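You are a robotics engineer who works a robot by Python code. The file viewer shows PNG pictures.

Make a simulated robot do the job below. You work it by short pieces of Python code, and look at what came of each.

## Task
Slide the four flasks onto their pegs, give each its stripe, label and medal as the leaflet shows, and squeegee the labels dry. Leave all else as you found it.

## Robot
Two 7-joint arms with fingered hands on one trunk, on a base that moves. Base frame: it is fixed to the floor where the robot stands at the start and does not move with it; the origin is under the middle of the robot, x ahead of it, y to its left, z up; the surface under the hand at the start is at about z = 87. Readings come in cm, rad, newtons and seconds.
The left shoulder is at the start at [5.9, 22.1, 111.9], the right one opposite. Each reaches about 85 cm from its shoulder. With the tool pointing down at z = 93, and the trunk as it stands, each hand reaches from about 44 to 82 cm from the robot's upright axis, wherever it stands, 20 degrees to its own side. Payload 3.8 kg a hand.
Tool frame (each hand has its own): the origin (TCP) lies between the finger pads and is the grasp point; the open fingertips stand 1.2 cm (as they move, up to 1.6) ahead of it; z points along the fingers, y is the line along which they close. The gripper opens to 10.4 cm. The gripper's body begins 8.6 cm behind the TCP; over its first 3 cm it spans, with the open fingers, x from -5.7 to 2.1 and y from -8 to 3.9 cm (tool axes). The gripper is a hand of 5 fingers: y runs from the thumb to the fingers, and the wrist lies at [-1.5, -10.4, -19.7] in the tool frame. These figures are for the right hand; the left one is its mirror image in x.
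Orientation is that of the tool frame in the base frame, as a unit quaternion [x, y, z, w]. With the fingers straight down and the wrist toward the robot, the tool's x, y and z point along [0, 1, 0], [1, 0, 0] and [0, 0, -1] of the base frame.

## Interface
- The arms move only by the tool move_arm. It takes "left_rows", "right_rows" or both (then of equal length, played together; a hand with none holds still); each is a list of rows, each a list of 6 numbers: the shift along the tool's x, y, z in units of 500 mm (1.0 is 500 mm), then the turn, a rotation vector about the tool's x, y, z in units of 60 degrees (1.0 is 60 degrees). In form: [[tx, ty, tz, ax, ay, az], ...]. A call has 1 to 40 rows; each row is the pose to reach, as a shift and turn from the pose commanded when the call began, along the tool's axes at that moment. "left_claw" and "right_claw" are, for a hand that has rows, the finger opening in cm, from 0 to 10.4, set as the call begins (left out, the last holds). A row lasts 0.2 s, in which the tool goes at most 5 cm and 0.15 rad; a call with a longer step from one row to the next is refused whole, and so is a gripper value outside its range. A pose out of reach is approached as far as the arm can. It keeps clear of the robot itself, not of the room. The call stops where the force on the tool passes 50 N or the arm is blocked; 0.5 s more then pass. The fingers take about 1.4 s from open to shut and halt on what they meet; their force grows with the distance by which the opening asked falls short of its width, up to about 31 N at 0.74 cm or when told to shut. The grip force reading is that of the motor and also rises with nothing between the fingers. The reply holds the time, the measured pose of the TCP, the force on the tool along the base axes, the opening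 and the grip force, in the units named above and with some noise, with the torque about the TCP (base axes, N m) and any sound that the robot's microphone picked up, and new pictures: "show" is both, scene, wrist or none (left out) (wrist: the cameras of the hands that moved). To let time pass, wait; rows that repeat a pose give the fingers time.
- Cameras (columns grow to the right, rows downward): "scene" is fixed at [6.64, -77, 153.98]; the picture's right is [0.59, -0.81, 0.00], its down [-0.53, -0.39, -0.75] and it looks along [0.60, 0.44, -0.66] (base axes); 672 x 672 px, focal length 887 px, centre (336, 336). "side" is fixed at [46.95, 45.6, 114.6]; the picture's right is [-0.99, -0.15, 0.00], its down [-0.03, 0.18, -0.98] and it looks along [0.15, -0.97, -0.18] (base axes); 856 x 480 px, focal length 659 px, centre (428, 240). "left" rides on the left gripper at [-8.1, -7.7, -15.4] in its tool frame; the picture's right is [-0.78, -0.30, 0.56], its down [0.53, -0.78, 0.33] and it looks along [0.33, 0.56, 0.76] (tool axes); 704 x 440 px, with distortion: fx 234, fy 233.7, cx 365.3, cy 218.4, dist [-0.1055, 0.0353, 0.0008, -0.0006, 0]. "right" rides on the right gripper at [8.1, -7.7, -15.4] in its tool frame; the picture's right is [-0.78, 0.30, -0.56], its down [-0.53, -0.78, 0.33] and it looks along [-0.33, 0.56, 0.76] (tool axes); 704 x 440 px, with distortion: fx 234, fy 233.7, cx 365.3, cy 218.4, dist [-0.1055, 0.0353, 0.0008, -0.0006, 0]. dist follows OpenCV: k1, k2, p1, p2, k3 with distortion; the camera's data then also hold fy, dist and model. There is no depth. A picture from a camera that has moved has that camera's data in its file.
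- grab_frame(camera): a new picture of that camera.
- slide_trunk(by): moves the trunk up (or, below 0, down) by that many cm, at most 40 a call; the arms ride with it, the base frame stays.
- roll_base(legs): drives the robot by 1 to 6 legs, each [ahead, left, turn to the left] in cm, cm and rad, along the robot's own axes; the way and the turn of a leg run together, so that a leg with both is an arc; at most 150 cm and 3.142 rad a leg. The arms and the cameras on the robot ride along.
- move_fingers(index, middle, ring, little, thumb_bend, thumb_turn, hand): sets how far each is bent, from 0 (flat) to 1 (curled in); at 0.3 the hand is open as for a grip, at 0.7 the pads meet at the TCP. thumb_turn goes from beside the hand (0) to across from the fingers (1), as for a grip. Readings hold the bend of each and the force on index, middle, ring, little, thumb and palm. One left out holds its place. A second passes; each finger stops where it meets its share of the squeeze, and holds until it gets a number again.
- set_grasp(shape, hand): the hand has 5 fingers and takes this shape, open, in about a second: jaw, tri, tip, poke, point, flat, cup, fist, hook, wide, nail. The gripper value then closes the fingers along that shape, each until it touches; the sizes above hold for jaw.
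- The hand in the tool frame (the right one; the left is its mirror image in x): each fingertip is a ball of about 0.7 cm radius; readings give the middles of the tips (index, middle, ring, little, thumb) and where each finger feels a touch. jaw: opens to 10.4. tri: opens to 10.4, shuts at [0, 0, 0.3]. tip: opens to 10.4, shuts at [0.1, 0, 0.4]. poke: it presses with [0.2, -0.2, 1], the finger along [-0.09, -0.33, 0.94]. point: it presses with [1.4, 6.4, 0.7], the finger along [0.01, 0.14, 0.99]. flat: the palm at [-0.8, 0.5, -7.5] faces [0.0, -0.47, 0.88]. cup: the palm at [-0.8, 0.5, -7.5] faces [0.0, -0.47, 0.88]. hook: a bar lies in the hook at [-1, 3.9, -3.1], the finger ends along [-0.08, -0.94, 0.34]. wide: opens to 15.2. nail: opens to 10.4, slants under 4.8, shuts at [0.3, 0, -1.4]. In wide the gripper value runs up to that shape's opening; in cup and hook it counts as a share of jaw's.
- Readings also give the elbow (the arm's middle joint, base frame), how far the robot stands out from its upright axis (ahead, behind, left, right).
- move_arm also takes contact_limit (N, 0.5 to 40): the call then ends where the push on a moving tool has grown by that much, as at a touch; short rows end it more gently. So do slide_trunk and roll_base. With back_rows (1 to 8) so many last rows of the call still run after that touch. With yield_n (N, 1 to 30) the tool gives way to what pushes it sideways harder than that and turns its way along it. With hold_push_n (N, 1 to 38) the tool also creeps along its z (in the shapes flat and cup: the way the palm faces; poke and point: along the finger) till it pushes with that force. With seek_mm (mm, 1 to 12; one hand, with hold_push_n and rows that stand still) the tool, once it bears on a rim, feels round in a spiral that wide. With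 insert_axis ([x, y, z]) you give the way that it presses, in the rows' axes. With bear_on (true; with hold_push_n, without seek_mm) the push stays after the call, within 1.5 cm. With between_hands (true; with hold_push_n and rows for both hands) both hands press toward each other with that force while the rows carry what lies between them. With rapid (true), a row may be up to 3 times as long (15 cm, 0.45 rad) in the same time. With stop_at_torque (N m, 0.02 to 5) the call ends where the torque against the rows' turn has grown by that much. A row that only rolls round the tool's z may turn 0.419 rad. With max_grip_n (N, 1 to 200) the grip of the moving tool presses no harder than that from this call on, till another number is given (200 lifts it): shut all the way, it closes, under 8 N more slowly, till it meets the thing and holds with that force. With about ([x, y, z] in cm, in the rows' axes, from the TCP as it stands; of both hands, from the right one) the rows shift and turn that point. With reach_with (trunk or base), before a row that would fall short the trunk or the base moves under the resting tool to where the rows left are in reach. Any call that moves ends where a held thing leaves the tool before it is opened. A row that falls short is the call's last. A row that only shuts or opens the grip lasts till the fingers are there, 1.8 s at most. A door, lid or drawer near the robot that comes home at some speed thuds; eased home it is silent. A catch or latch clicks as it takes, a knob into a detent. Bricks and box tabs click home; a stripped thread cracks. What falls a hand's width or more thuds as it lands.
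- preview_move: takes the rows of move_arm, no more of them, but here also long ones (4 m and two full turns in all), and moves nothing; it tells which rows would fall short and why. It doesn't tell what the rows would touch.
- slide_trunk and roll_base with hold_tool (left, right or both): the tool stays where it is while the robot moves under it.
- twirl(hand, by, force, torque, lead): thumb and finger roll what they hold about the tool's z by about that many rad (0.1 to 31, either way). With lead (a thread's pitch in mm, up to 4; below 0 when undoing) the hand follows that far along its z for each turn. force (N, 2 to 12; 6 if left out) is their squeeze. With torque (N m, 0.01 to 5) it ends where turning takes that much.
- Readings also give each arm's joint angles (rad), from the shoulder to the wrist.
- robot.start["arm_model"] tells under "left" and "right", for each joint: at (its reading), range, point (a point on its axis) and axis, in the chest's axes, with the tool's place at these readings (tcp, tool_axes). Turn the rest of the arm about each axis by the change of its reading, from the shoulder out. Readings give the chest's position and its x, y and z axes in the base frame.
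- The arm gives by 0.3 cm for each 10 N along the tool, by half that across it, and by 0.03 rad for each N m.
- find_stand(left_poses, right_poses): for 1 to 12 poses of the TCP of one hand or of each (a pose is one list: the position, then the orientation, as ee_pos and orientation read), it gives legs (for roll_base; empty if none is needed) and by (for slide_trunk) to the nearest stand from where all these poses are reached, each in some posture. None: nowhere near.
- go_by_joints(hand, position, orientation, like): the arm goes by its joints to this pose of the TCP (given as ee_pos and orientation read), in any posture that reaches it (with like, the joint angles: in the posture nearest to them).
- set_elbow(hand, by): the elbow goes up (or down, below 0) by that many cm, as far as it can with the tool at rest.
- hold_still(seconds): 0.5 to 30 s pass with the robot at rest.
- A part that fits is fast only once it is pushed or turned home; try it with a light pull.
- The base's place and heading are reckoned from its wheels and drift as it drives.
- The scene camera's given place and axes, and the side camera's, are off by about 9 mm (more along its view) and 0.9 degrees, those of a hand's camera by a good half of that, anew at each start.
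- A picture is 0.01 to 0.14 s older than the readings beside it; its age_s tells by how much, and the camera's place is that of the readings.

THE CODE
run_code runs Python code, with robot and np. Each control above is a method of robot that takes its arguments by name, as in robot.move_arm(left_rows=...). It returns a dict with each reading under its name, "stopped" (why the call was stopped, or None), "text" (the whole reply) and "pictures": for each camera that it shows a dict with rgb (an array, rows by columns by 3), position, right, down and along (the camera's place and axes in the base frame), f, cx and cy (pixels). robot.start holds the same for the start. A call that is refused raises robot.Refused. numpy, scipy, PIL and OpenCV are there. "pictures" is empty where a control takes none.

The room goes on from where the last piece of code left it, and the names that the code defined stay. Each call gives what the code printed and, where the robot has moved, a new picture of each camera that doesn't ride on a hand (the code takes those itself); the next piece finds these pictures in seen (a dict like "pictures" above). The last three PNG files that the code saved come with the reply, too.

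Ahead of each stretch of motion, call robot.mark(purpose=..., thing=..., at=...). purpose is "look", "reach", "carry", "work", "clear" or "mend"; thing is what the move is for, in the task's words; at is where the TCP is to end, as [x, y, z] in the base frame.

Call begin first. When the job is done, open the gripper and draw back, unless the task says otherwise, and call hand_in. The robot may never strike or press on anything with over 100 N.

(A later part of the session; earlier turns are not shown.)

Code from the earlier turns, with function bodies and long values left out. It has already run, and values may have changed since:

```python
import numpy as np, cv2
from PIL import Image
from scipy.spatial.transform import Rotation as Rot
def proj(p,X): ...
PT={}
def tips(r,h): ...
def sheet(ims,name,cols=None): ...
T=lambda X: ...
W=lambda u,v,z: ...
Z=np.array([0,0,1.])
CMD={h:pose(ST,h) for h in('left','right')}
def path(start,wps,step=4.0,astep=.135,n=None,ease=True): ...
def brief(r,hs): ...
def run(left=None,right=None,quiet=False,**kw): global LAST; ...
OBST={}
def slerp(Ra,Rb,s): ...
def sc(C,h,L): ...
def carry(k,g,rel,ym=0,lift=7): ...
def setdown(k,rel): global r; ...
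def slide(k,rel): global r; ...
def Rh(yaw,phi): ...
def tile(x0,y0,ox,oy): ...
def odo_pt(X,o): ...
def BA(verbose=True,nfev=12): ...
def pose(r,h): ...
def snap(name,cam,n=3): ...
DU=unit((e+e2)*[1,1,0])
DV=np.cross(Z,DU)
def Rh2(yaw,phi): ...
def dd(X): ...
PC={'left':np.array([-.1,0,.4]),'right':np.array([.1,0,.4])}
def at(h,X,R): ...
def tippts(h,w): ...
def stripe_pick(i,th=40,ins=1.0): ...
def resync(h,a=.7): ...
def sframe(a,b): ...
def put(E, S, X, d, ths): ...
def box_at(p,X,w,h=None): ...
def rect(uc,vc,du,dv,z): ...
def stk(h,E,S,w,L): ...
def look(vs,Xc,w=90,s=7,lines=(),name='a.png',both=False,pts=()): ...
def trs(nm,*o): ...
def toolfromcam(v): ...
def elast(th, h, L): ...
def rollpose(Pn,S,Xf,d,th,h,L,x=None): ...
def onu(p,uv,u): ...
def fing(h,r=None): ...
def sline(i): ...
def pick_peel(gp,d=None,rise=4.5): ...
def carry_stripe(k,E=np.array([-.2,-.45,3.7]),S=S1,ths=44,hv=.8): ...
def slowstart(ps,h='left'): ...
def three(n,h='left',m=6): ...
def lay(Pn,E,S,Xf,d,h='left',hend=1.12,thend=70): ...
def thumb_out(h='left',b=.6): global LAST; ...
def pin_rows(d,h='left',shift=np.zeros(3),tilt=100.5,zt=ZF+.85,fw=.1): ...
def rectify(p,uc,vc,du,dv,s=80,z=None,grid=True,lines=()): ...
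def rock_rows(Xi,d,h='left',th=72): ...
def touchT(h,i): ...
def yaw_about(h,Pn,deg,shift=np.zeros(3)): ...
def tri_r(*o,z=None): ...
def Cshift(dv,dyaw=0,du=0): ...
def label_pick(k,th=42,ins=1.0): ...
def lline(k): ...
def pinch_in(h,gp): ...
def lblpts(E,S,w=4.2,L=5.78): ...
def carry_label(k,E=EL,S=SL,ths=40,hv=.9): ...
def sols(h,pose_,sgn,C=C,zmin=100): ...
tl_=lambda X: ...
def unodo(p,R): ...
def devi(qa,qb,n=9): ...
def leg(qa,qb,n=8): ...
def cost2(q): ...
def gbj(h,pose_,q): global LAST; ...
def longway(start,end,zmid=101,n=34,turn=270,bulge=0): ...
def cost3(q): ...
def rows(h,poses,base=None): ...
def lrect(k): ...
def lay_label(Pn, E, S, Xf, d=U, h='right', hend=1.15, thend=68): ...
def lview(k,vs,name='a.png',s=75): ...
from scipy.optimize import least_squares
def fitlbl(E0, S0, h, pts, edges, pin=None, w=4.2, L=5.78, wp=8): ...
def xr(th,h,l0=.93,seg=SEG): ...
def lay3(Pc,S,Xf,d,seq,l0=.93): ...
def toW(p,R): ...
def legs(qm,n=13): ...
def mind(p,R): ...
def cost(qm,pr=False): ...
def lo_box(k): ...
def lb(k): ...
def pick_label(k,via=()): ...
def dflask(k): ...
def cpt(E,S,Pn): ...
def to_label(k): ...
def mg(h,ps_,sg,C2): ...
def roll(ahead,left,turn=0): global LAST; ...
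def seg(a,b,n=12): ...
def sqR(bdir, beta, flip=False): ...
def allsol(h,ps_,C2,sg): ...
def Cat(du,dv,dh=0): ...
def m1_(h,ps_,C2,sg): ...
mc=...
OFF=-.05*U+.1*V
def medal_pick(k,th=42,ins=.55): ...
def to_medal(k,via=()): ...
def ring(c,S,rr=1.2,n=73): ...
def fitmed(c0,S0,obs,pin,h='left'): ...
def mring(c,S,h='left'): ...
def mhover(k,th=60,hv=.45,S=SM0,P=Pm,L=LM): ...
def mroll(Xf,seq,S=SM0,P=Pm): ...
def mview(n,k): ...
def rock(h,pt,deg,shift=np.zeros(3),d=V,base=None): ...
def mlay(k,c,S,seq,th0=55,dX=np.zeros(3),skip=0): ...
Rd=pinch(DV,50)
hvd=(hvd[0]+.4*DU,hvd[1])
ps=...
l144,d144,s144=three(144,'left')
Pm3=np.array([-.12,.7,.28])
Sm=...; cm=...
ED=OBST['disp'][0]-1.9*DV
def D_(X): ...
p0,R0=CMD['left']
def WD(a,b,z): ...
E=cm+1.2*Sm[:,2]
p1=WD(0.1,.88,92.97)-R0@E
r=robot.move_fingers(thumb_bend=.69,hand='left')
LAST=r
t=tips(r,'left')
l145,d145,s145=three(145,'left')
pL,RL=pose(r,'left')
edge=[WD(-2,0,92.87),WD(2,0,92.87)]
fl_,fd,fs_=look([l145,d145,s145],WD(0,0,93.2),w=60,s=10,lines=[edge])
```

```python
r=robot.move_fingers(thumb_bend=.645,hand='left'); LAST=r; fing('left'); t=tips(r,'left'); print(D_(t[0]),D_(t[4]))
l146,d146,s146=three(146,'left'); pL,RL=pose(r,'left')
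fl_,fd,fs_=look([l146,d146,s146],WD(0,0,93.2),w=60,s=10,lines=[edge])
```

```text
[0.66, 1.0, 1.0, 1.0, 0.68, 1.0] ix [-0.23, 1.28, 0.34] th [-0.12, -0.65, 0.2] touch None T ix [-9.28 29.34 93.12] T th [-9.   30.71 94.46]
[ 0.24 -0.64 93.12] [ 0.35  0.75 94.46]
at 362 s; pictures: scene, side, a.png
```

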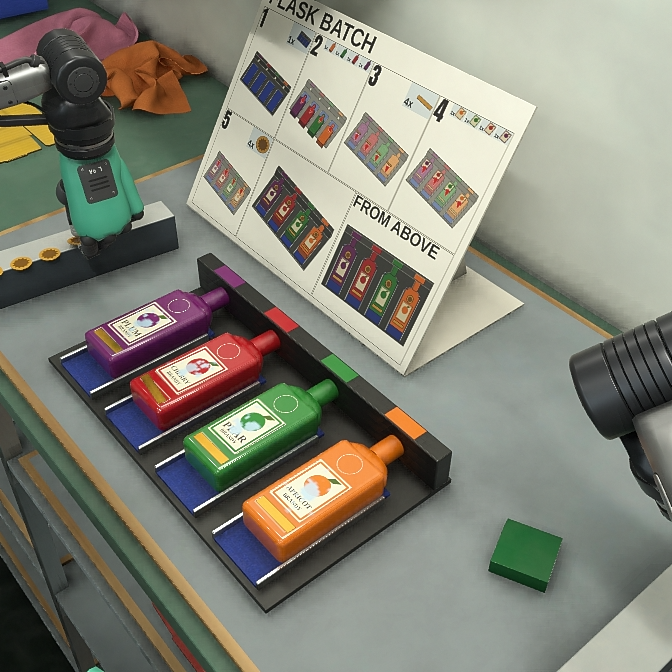

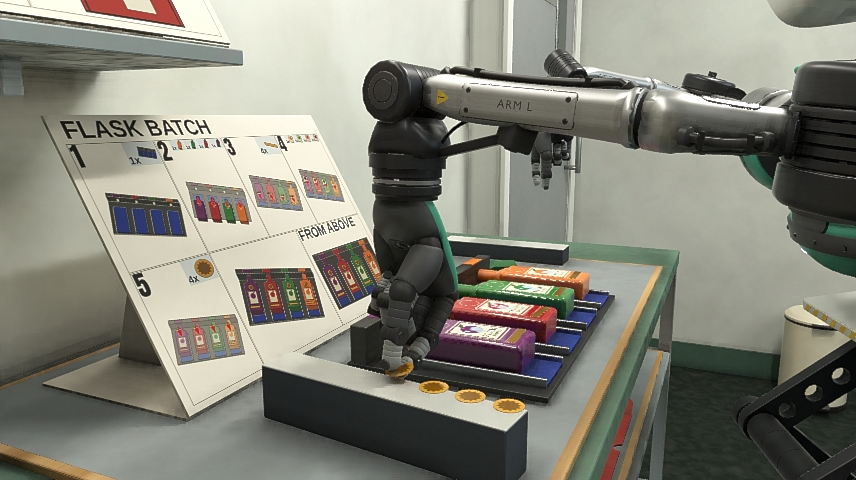

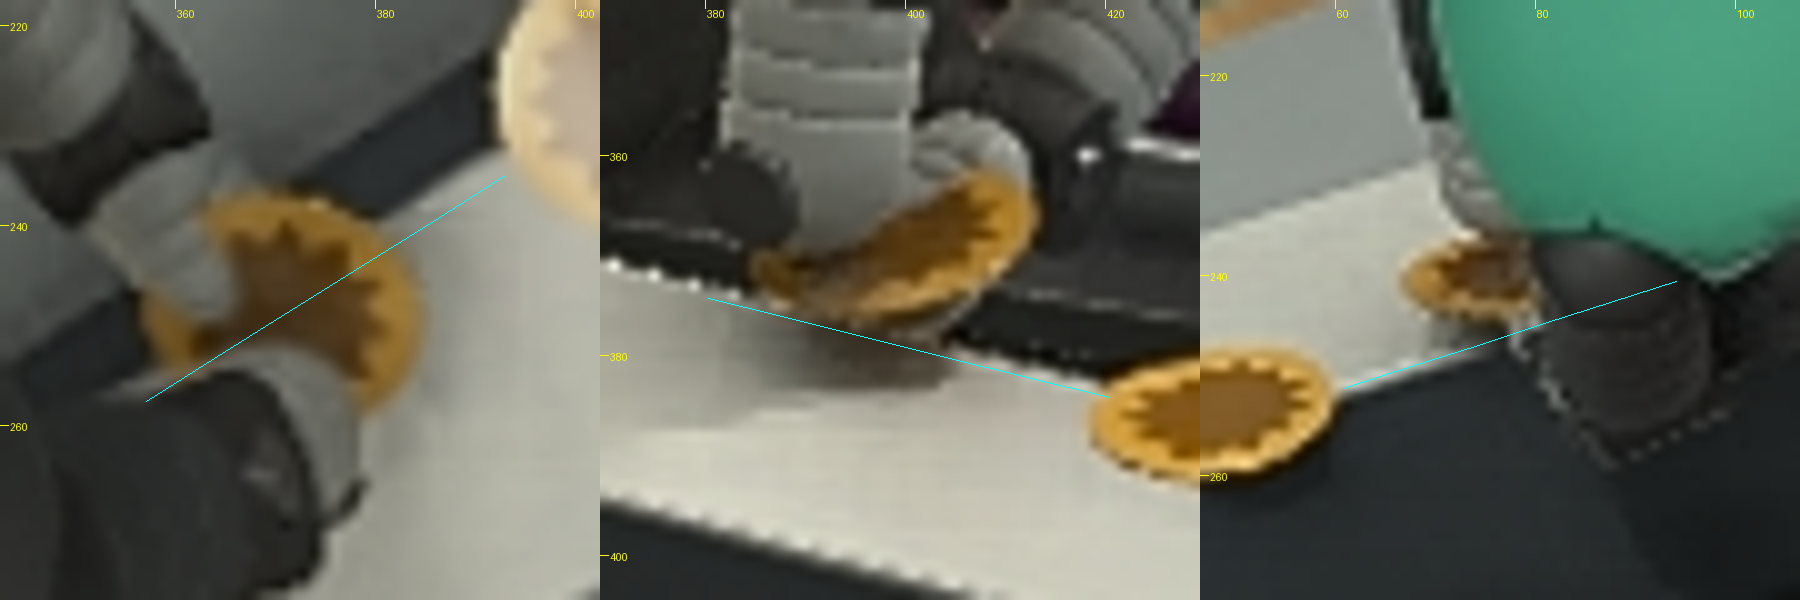

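```python
def fitfree(c0,S0,obs,h='left'):
    p,R=pose(LAST,h)
    def mk(x): return c0+x[:3],S0@Rot.from_rotvec([x[3],0,x[4]]).as_matrix()
    def res(x):
        c,S=mk(x); Xw=p+ring(c,S,n=241)@R.T; o=[]
        for pic,uvs in obs:
            q=proj(pic,Xw)
            for uv in uvs: o.append(np.linalg.norm(q-np.array(uv).ravel(),axis=1).min())
        o+=list(x[:3]*.2)+list(x[3:]*.5); return np.array(o)
    s=least_squares(res,np.zeros(5),x_scale=.1); c,S=mk(s.x); print('res',res(s.x).round(1))
    print('tilt',np.degrees(np.arcsin(-(R@S[:,2])[2])).round(1),'roll',np.degrees(np.arcsin((R@S[:,0])[2])).round(1),'T',T(p+R@c).round(2))
    for nm,i in (('ix',0),('th',4)): x=np.array(LAST[h+'_fingertips'][i])-(c+1.2*S[:,2]); print(nm,'s',(-x@S[:,2]).round(2),'n',(x@S[:,1]).round(2),'side',(x@S[:,0]).round(2))
    return c,S
cm,Sm=fitfree(np.array([-.34,.6,.29]),sframe([0,-.7,1],[1,0,0]),[(l146,[fl_(*x) for x in ((205,208),(270,188),(360,210),(415,275),(422,340),(368,412),(142,310),(160,368))]),(d146,[fd(*x) for x in ((750,268),(790,310),(870,325),(970,292),(1037,220),(1010,175))]),(s146,[fs_(*x) for x in ((1401,275),(1440,243),(1450,308),(1510,313))])])
print('centre',D_(pL+RL@cm),'far',D_(pL+RL@(cm+1.2*Sm[:,2])))
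look([l146,d146,s146],WD(0,0,93.2),w=60,s=10,lines=[edge,mring(cm,Sm)]);
```

```text
res [ 0.5  1.1  1.4  0.6  0.3  0.8  0.2  0.3  1.3  0.4  0.6  0.3  1.   0.3  0.6  1.1  1.   0.4 -0.  -0.  -0.   0.   0. ]
tilt 11.4 roll -4.5 T [-9.38 29.87 93.73]
ix s 1.58 n 0.69 side 0.22
th s 0.48 n -0.91 side 0.19
centre [ 0.08 -0.13 93.73] far [ 0.09  1.05 93.49]
at 362 s; pictures: a.png
```

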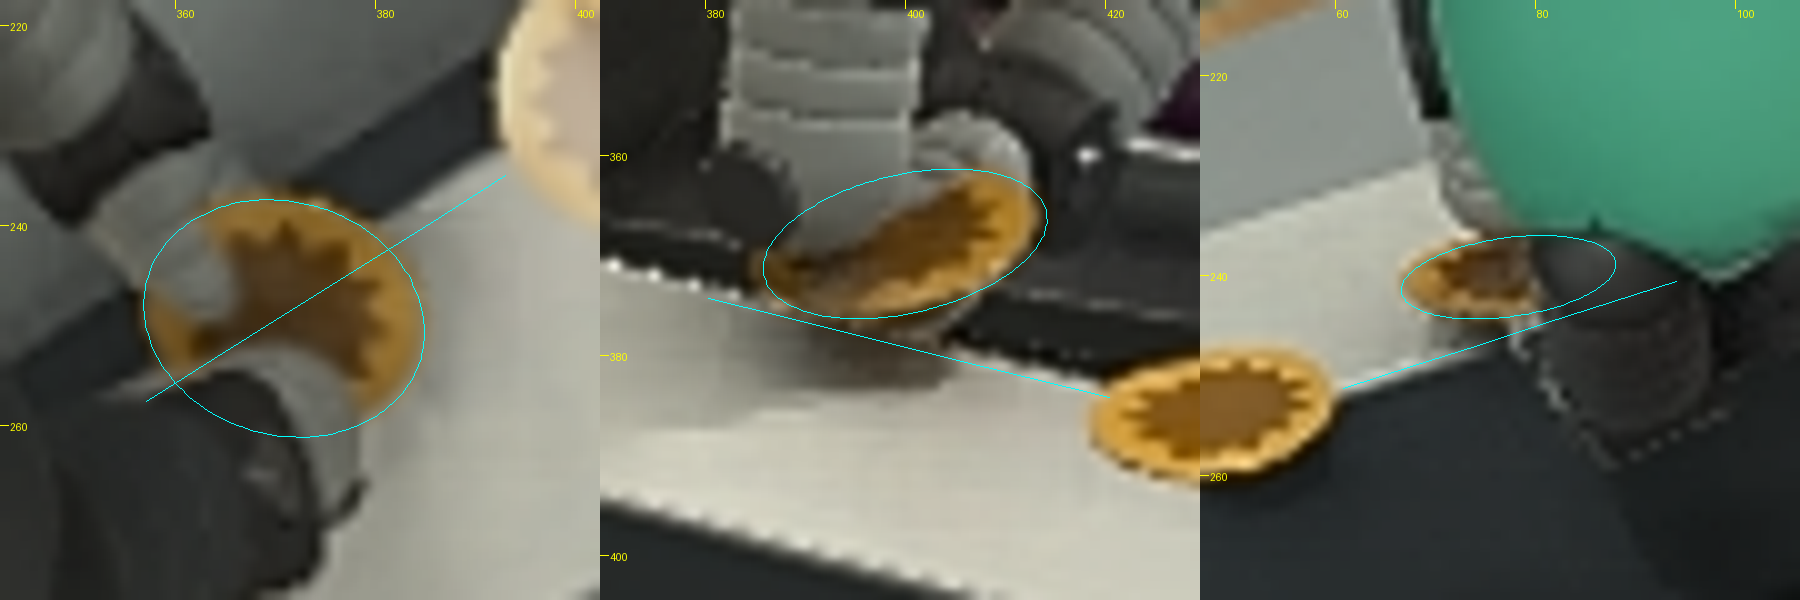

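```python
resync('left',.6); IX=np.array(LAST['left_fingertips'][0]); p0,R0=CMD['left']; d0=D_(p0+R0@IX); print(d0)
ps=[rock('left',IX,a,(b-d0[1])*DV+(z-d0[2])*Z,d=DV) for a,b,z in ((-2,-.76,92.75),(-3.5,-.8,92.35),(-4,-.8,92.1),(-4,-.8,91.98))]
r=run(left=ps); fing('left'); t=tips(r,'left'); print(D_(t[0]),D_(t[4]),touchT('left',0),touchT('left',4))
l147,d147,s147=three(147,'left'); pL,RL=pose(r,'left')
fl_,fd,fs_=look([l147,d147,s147],WD(0,0,93.2),w=60,s=10,lines=[edge])
```

```text
[ 0.23 -0.64 93.1 ]
left T [-9.05 29.72 93.38] dcmd [-0.08 -0.11  0.27] ang 0.39 F [0.1, -0.1, 3.8] Tq [0.04, -0.01, -0.01] w 0.31 g 1.3 ff [0.0, 0.0, 0.1, 0.1, 2.8, 0.0] q [ 1.75  0.76 -1.51  1.32  1.44 -1.66 -1.48]
clock 363.0 stopped None []
[0.67, 1.0, 1.0, 1.0, 0.72, 1.0] ix [-0.11, 1.19, 0.23] th [-0.12, -0.65, 0.2] touch [None, None, None, None, [-0.14, -0.2, 0.74]] T ix [-9.25 29.04 92.39] T th [-9.09 30.34 93.69]
[ 0.31 -0.94 92.39] [ 0.31  0.36 93.69] None [-9.11 30.39 92.98]
at 363 s; pictures: scene, side, a.png
```

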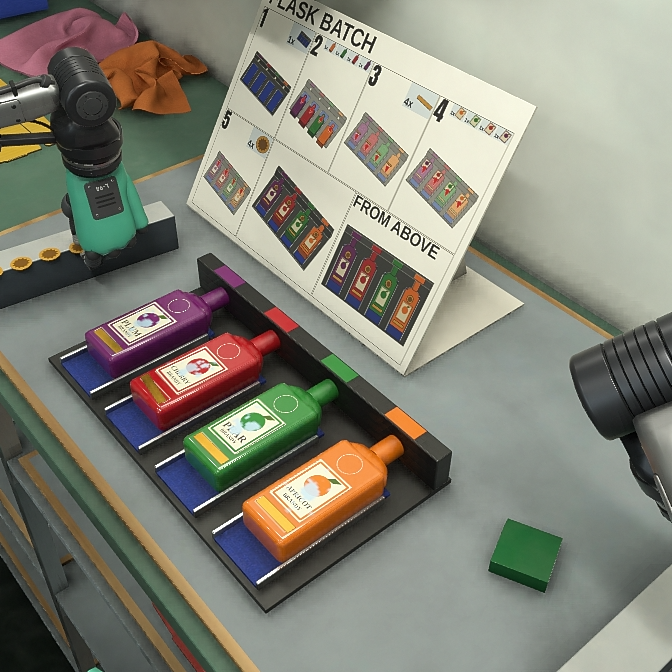

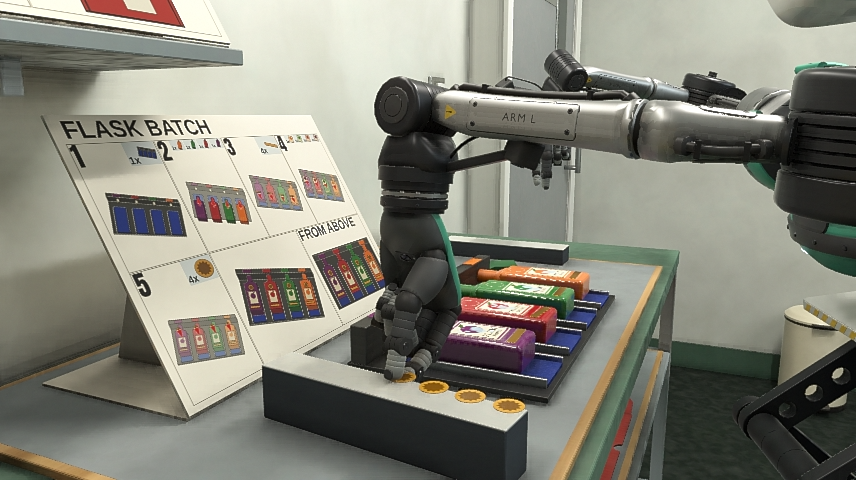

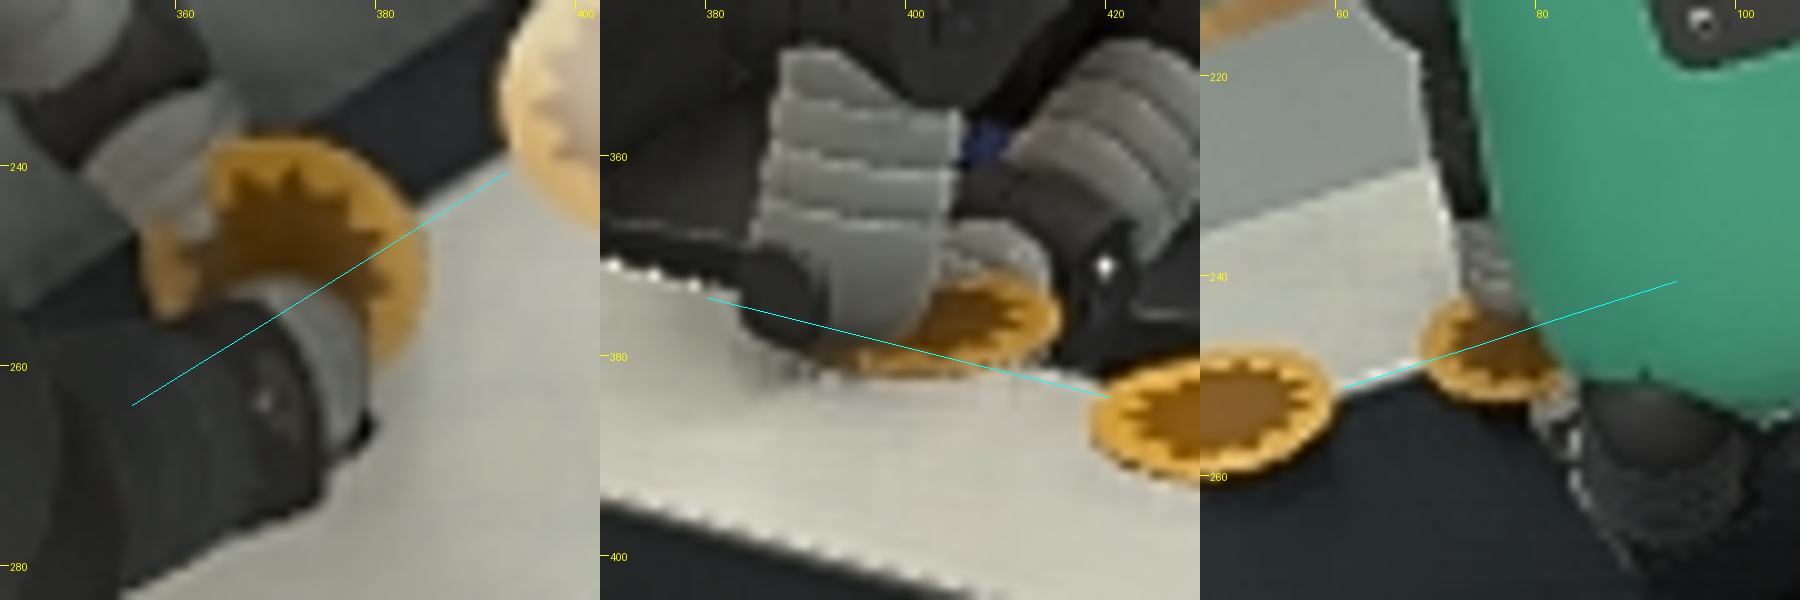

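```python
r=robot.move_fingers(index=.54,hand='left'); LAST=r; fing('left'); brief(r,['left'])
l148,d148,s148=three(148,'left'); pL,RL=pose(r,'left')
fl_,fd,fs_=look([l148,d148,s148],WD(0,-.3,93.0),w=60,s=10,lines=[edge])
```

```text
[0.6, 1.0, 1.0, 1.0, 0.66, 1.0] ix [-0.45, 2.09, 0.41] th [-0.11, -0.72, 0.18] touch [None, None, None, None, [-0.16, -0.33, 0.57]] T ix [-9.65 28.78 91.45] T th [-9.07 30.59 93.56]
left T [-9.04 29.94 93.19] dcmd [-0.01  0.1   0.08] ang 0.51 F [-0.6, 0.9, 1.9] Tq [0.02, -0.01, -0.01] w 1.28 g 1.3 ff [0.0, 0.0, 0.0, 0.0, 1.8, 0.0] q [ 1.75  0.77 -1.51  1.32  1.44 -1.66 -1.48]
clock 364.5 stopped None []
at 364 s; pictures: scene, side, a.png
```

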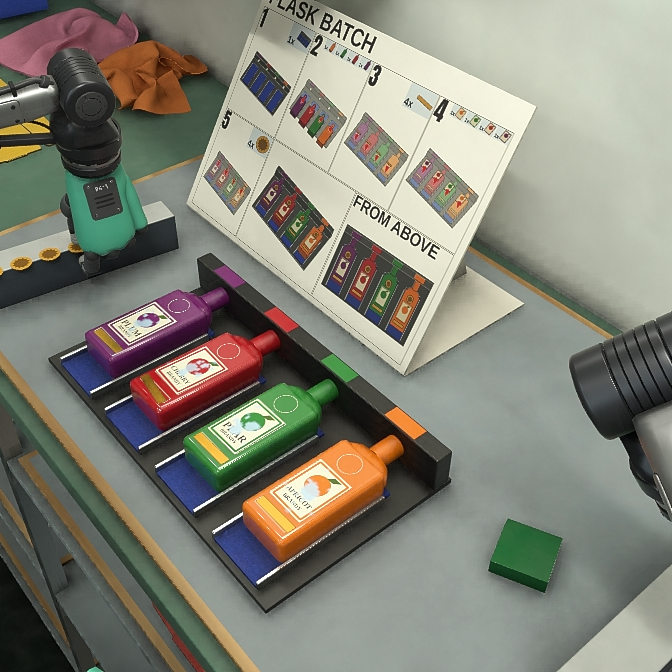

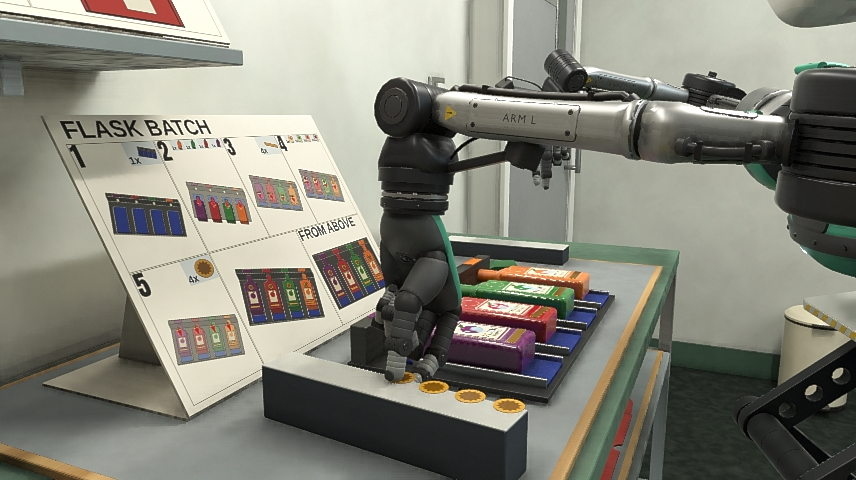

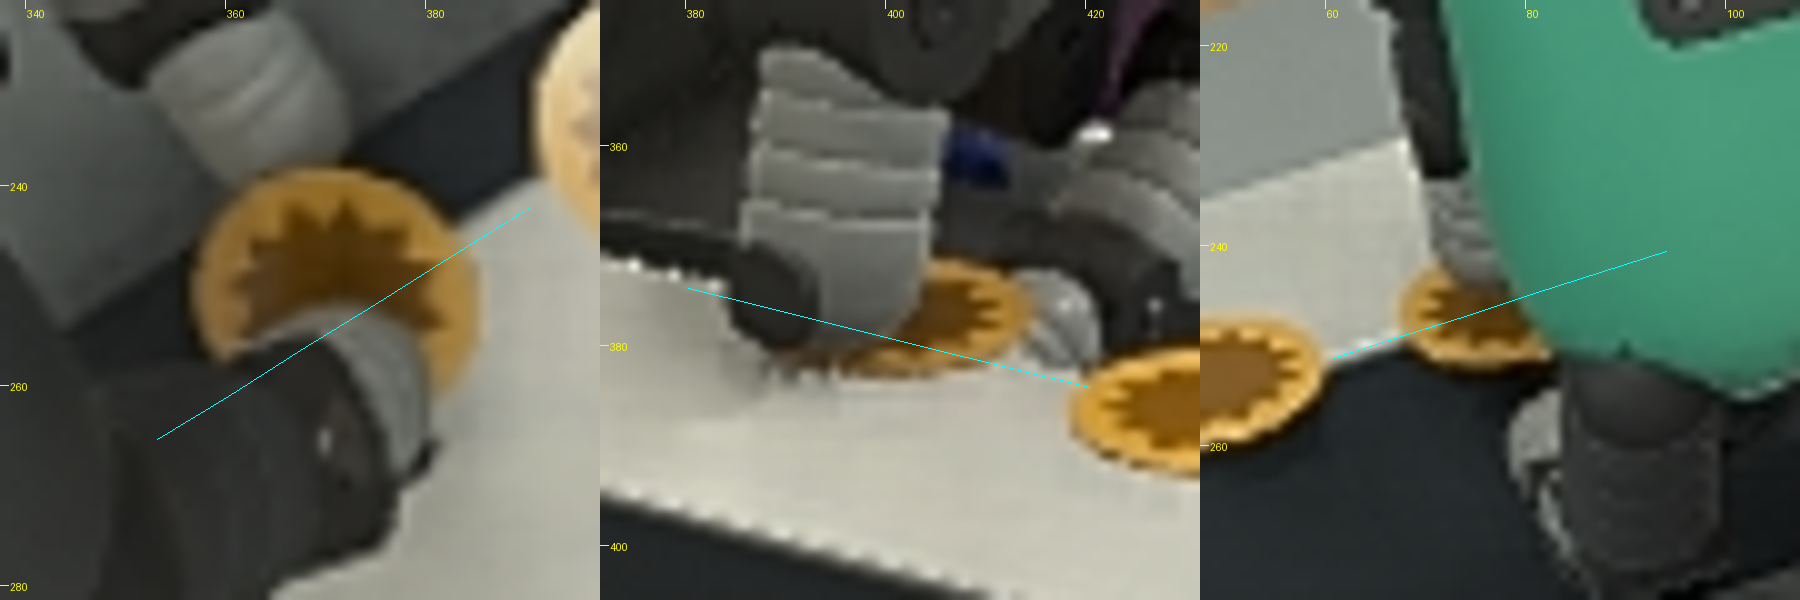

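```python
vs=three('149','left')
cv=look(list(vs),PT['m1'],w=60,s=10)
```

```text
at 364 s; pictures: a.png
```

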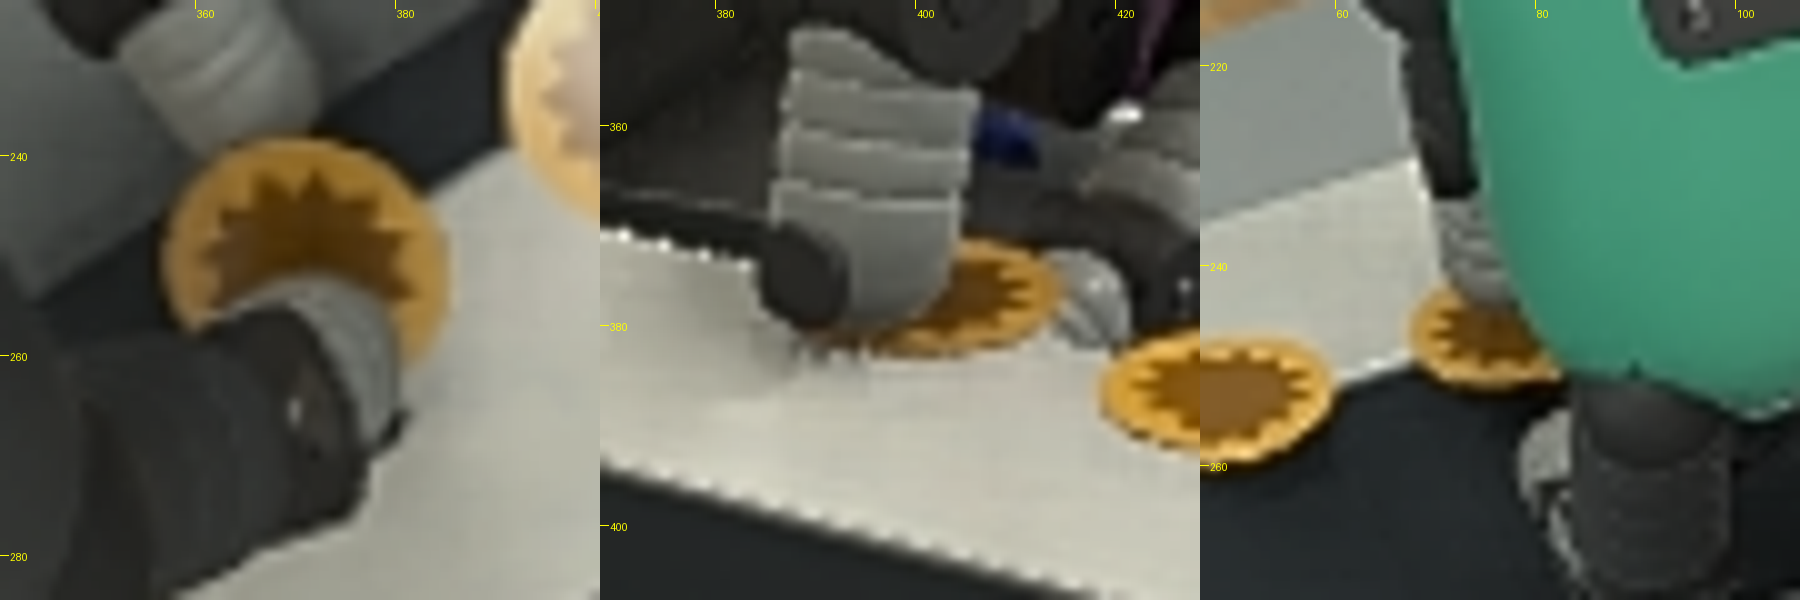

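View /tmp/a.png

```text
The path /tmp/a.png does not exist. Please provide a valid path.
```

```python
l,d,s=vs
Image.fromarray(s['rgb']).resize((1344,1344),Image.LANCZOS).save('a.png')
sheet([Image.fromarray(l['rgb']).resize((1408,880),Image.LANCZOS),Image.fromarray(d['rgb']).resize((1498,840),Image.LANCZOS)],'b.png',1)
sheet([rectify(p,-10.5,30,8,6,100,z=93.0,lines=[mc('m1'),mc('m2'),edge]) for p in vs],'c.png')
fing('left'); print(PC, T(PT['m1']), D_(PT['m1']), D_(PT['m2']))
```

```text
[0.6, 1.0, 1.0, 1.0, 0.66, 1.0] ix [-0.45, 2.09, 0.41] th [-0.11, -0.72, 0.18] touch [None, None, None, None, [-0.16, -0.33, 0.57]] T ix [-9.65 28.78 91.45] T th [-9.07 30.59 93.56]
{'left': array([-0.1,  0. ,  0.4]), 'right': array([0.1, 0. , 0.4])} [-9.43 30.1  93.01] [ 0.    0.09 93.01] [-3.31  0.1  93.  ]
at 364 s; pictures: a.png, b.png, c.png
```

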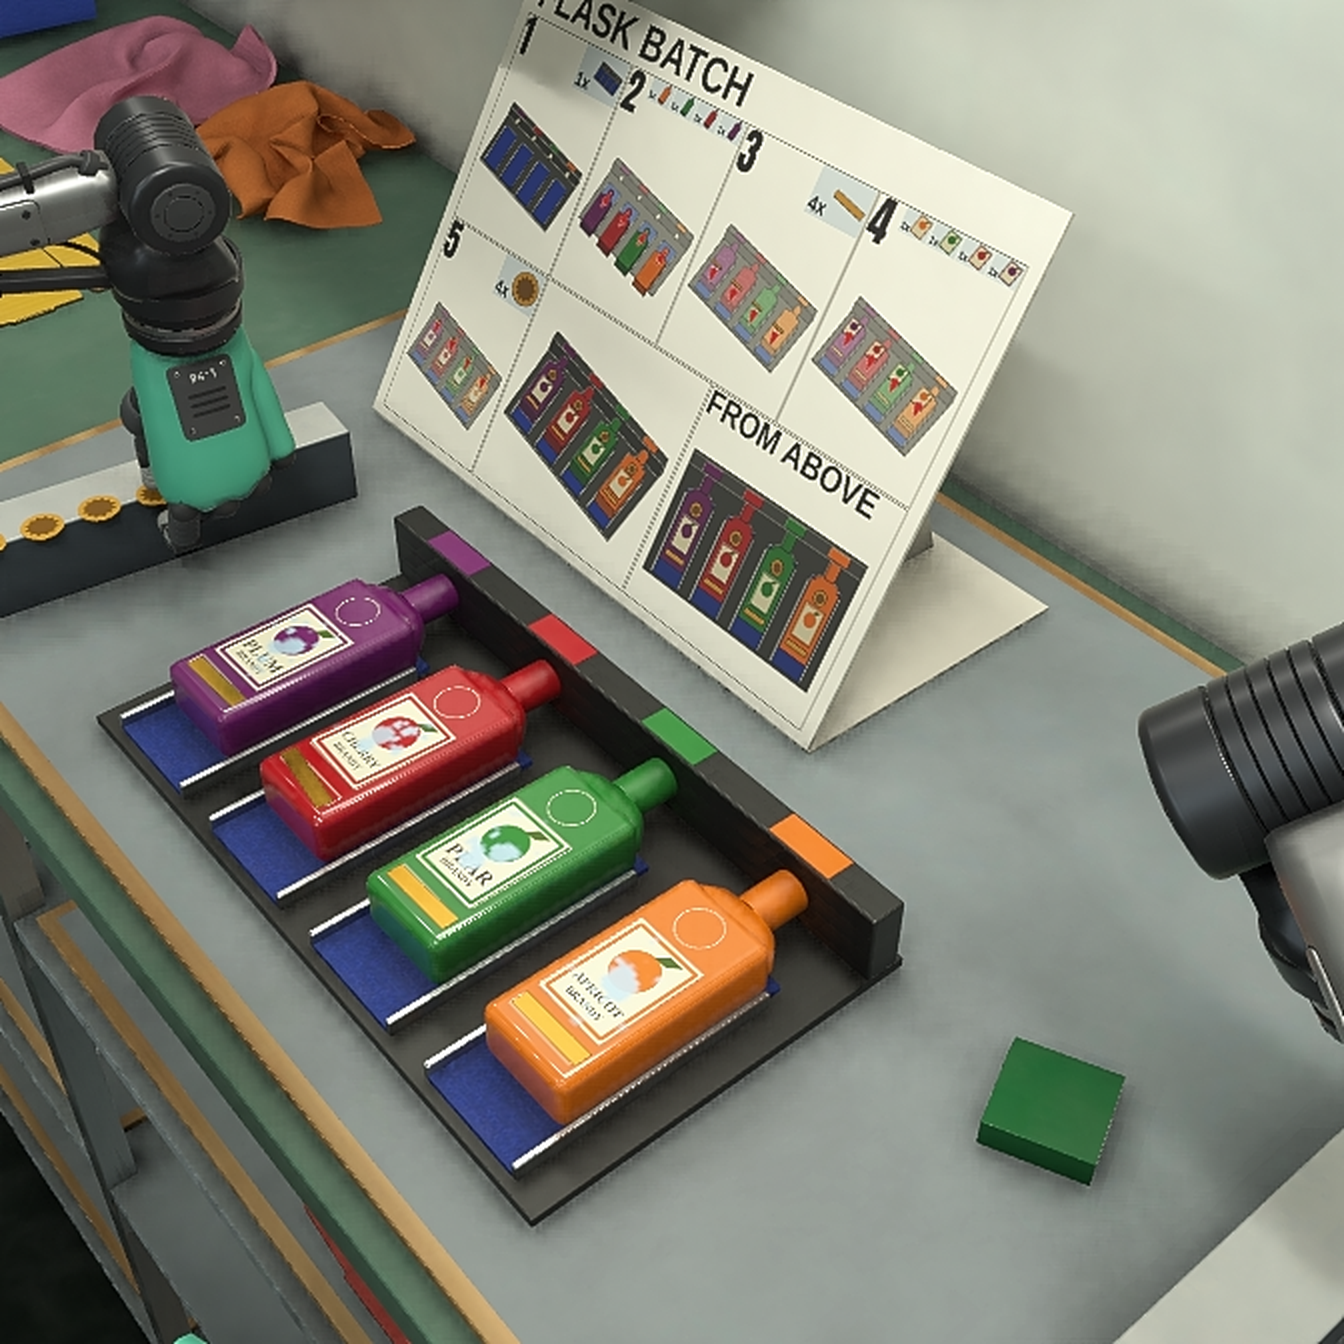

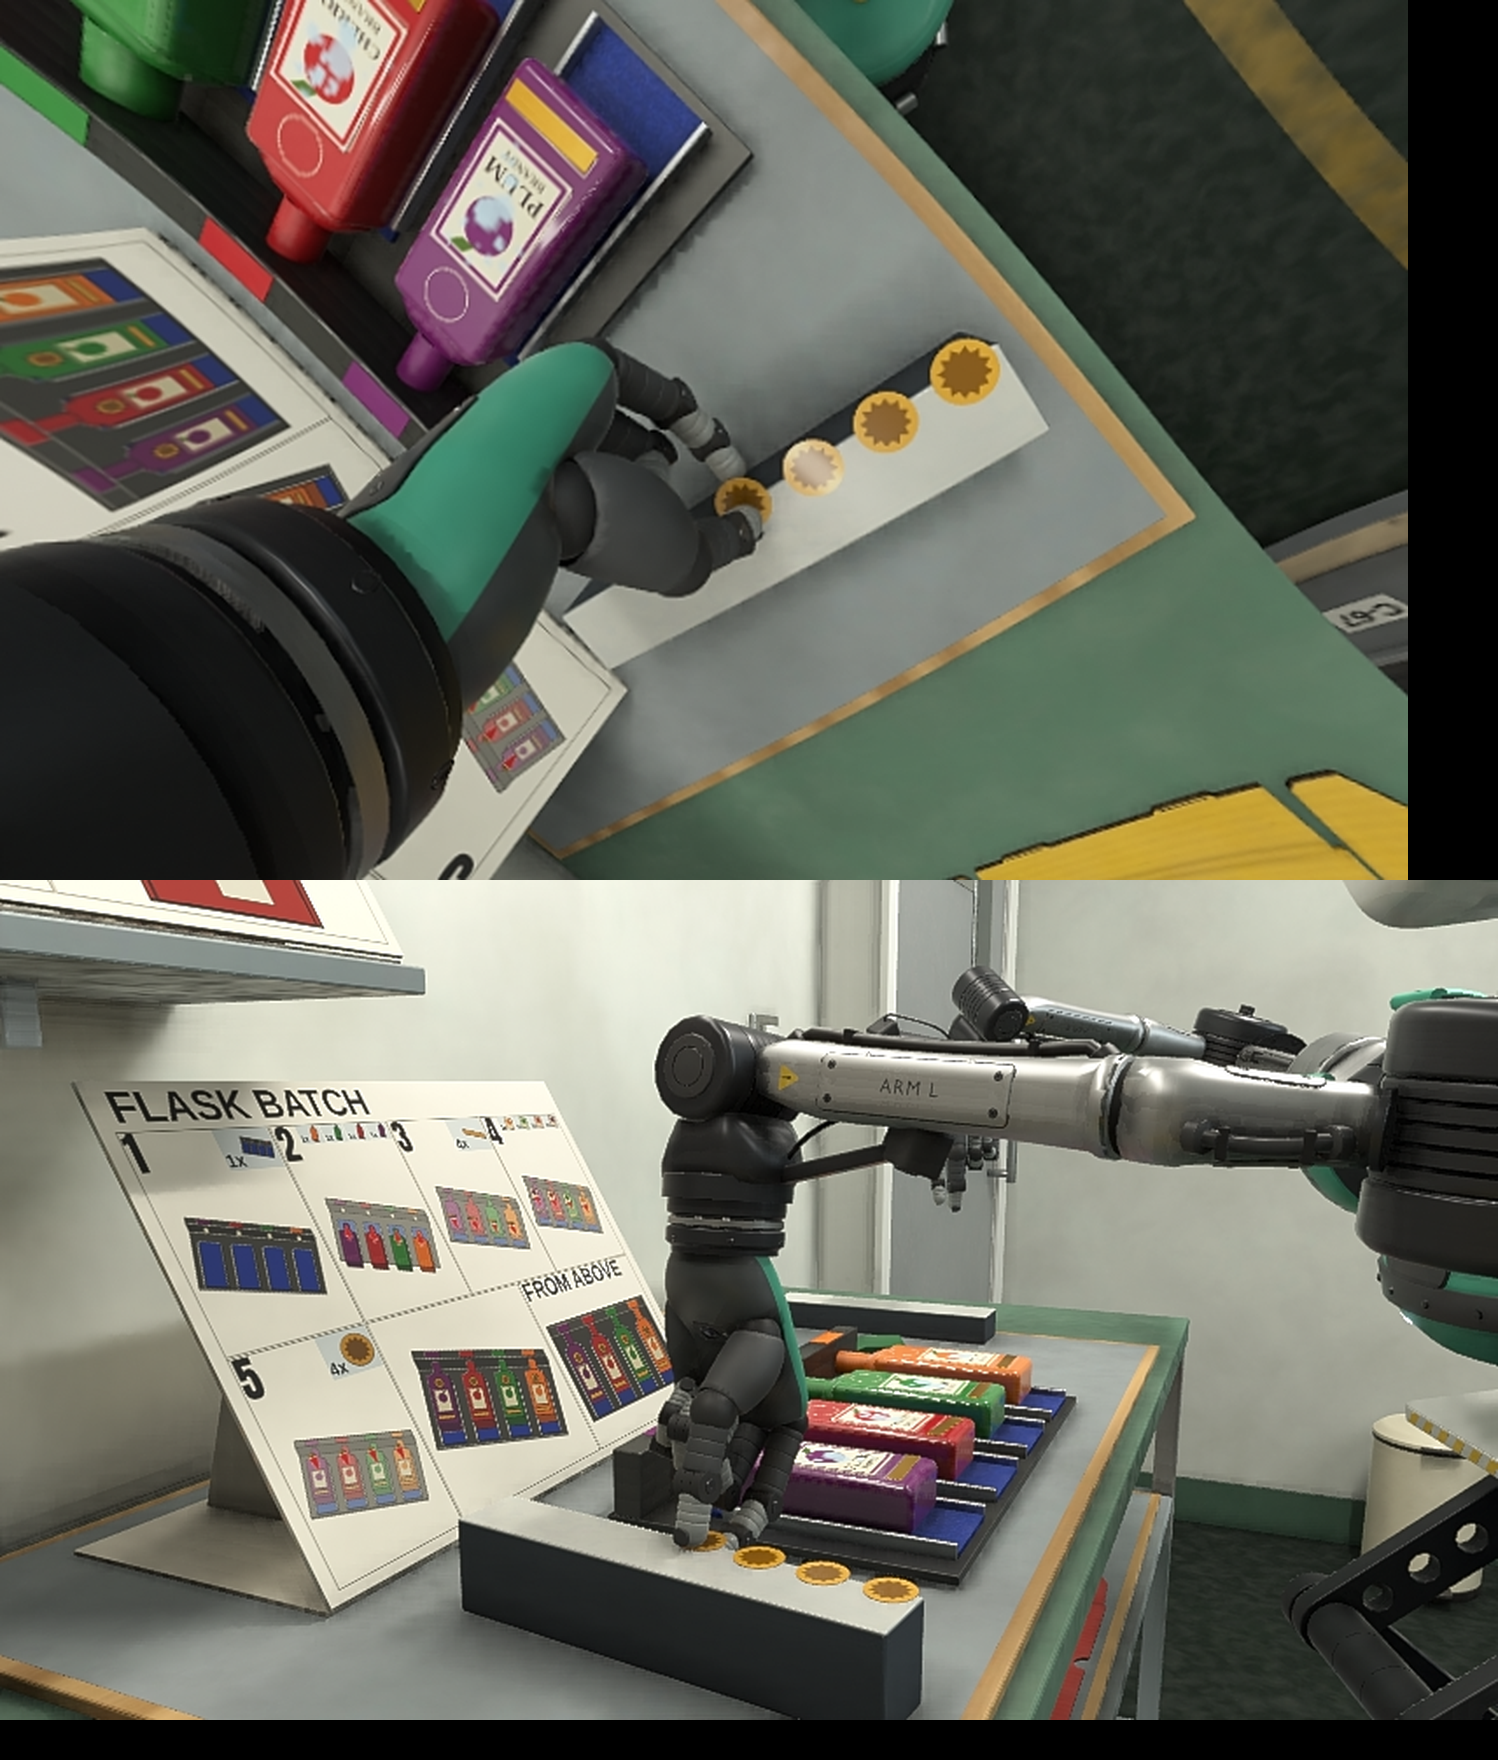

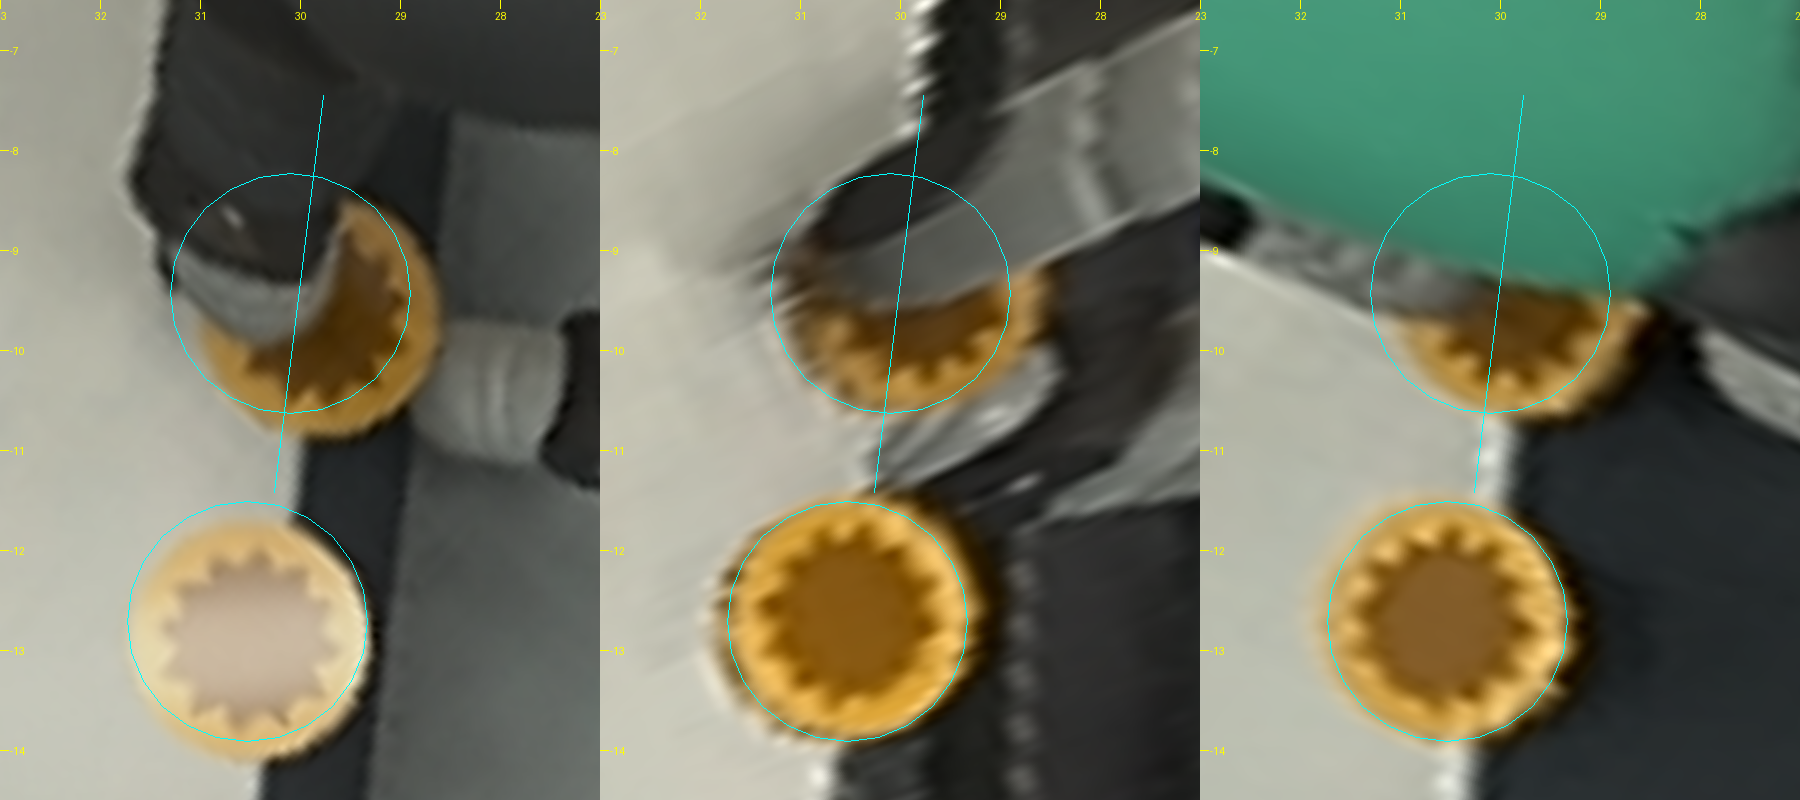

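```python
robot.mark(purpose='mend',thing='medal',at=list(np.round(CMD['left'][0]+.4*DV,1)))
p0,R0=CMD['left']; print(T(p0),T(pose(LAST,'left')[0]))
r=run(left=[(p0+.2*DV,R0),(p0+.42*DV,R0)]); fing('left')
vs=three('150','left')
sheet([rectify(p,-10.5,30,8,6,100,z=93.0,lines=[mc('m1'),mc('m2'),edge]) for p in vs],'c.png')
```

```text
[-9.   29.84 93.11] [-9.04 29.94 93.19]
left T [-9.22 30.14 93.32] dcmd [-0.29 -0.05  0.21] ang 0.35 F [-1.9, -0.1, 4.0] Tq [0.03, 0.02, 0.01] w 1.78 g 2.0 ff [0.1, 0.0, 0.0, 0.0, 4.4, 0.0] q [ 1.75  0.76 -1.51  1.31  1.44 -1.66 -1.49]
clock 365.4 stopped None []
[0.54, 1.0, 1.0, 1.0, 0.72, 1.0] ix [-0.6, 2.8, 0.43] th [-0.19, -0.42, 0.21] touch [None, None, None, None, [-0.2, 0.04, 0.54]] T ix [-10.04  28.5   91.07] T th [-9.35 30.61 93.46]
at 365 s; pictures: scene, side, c.png
```

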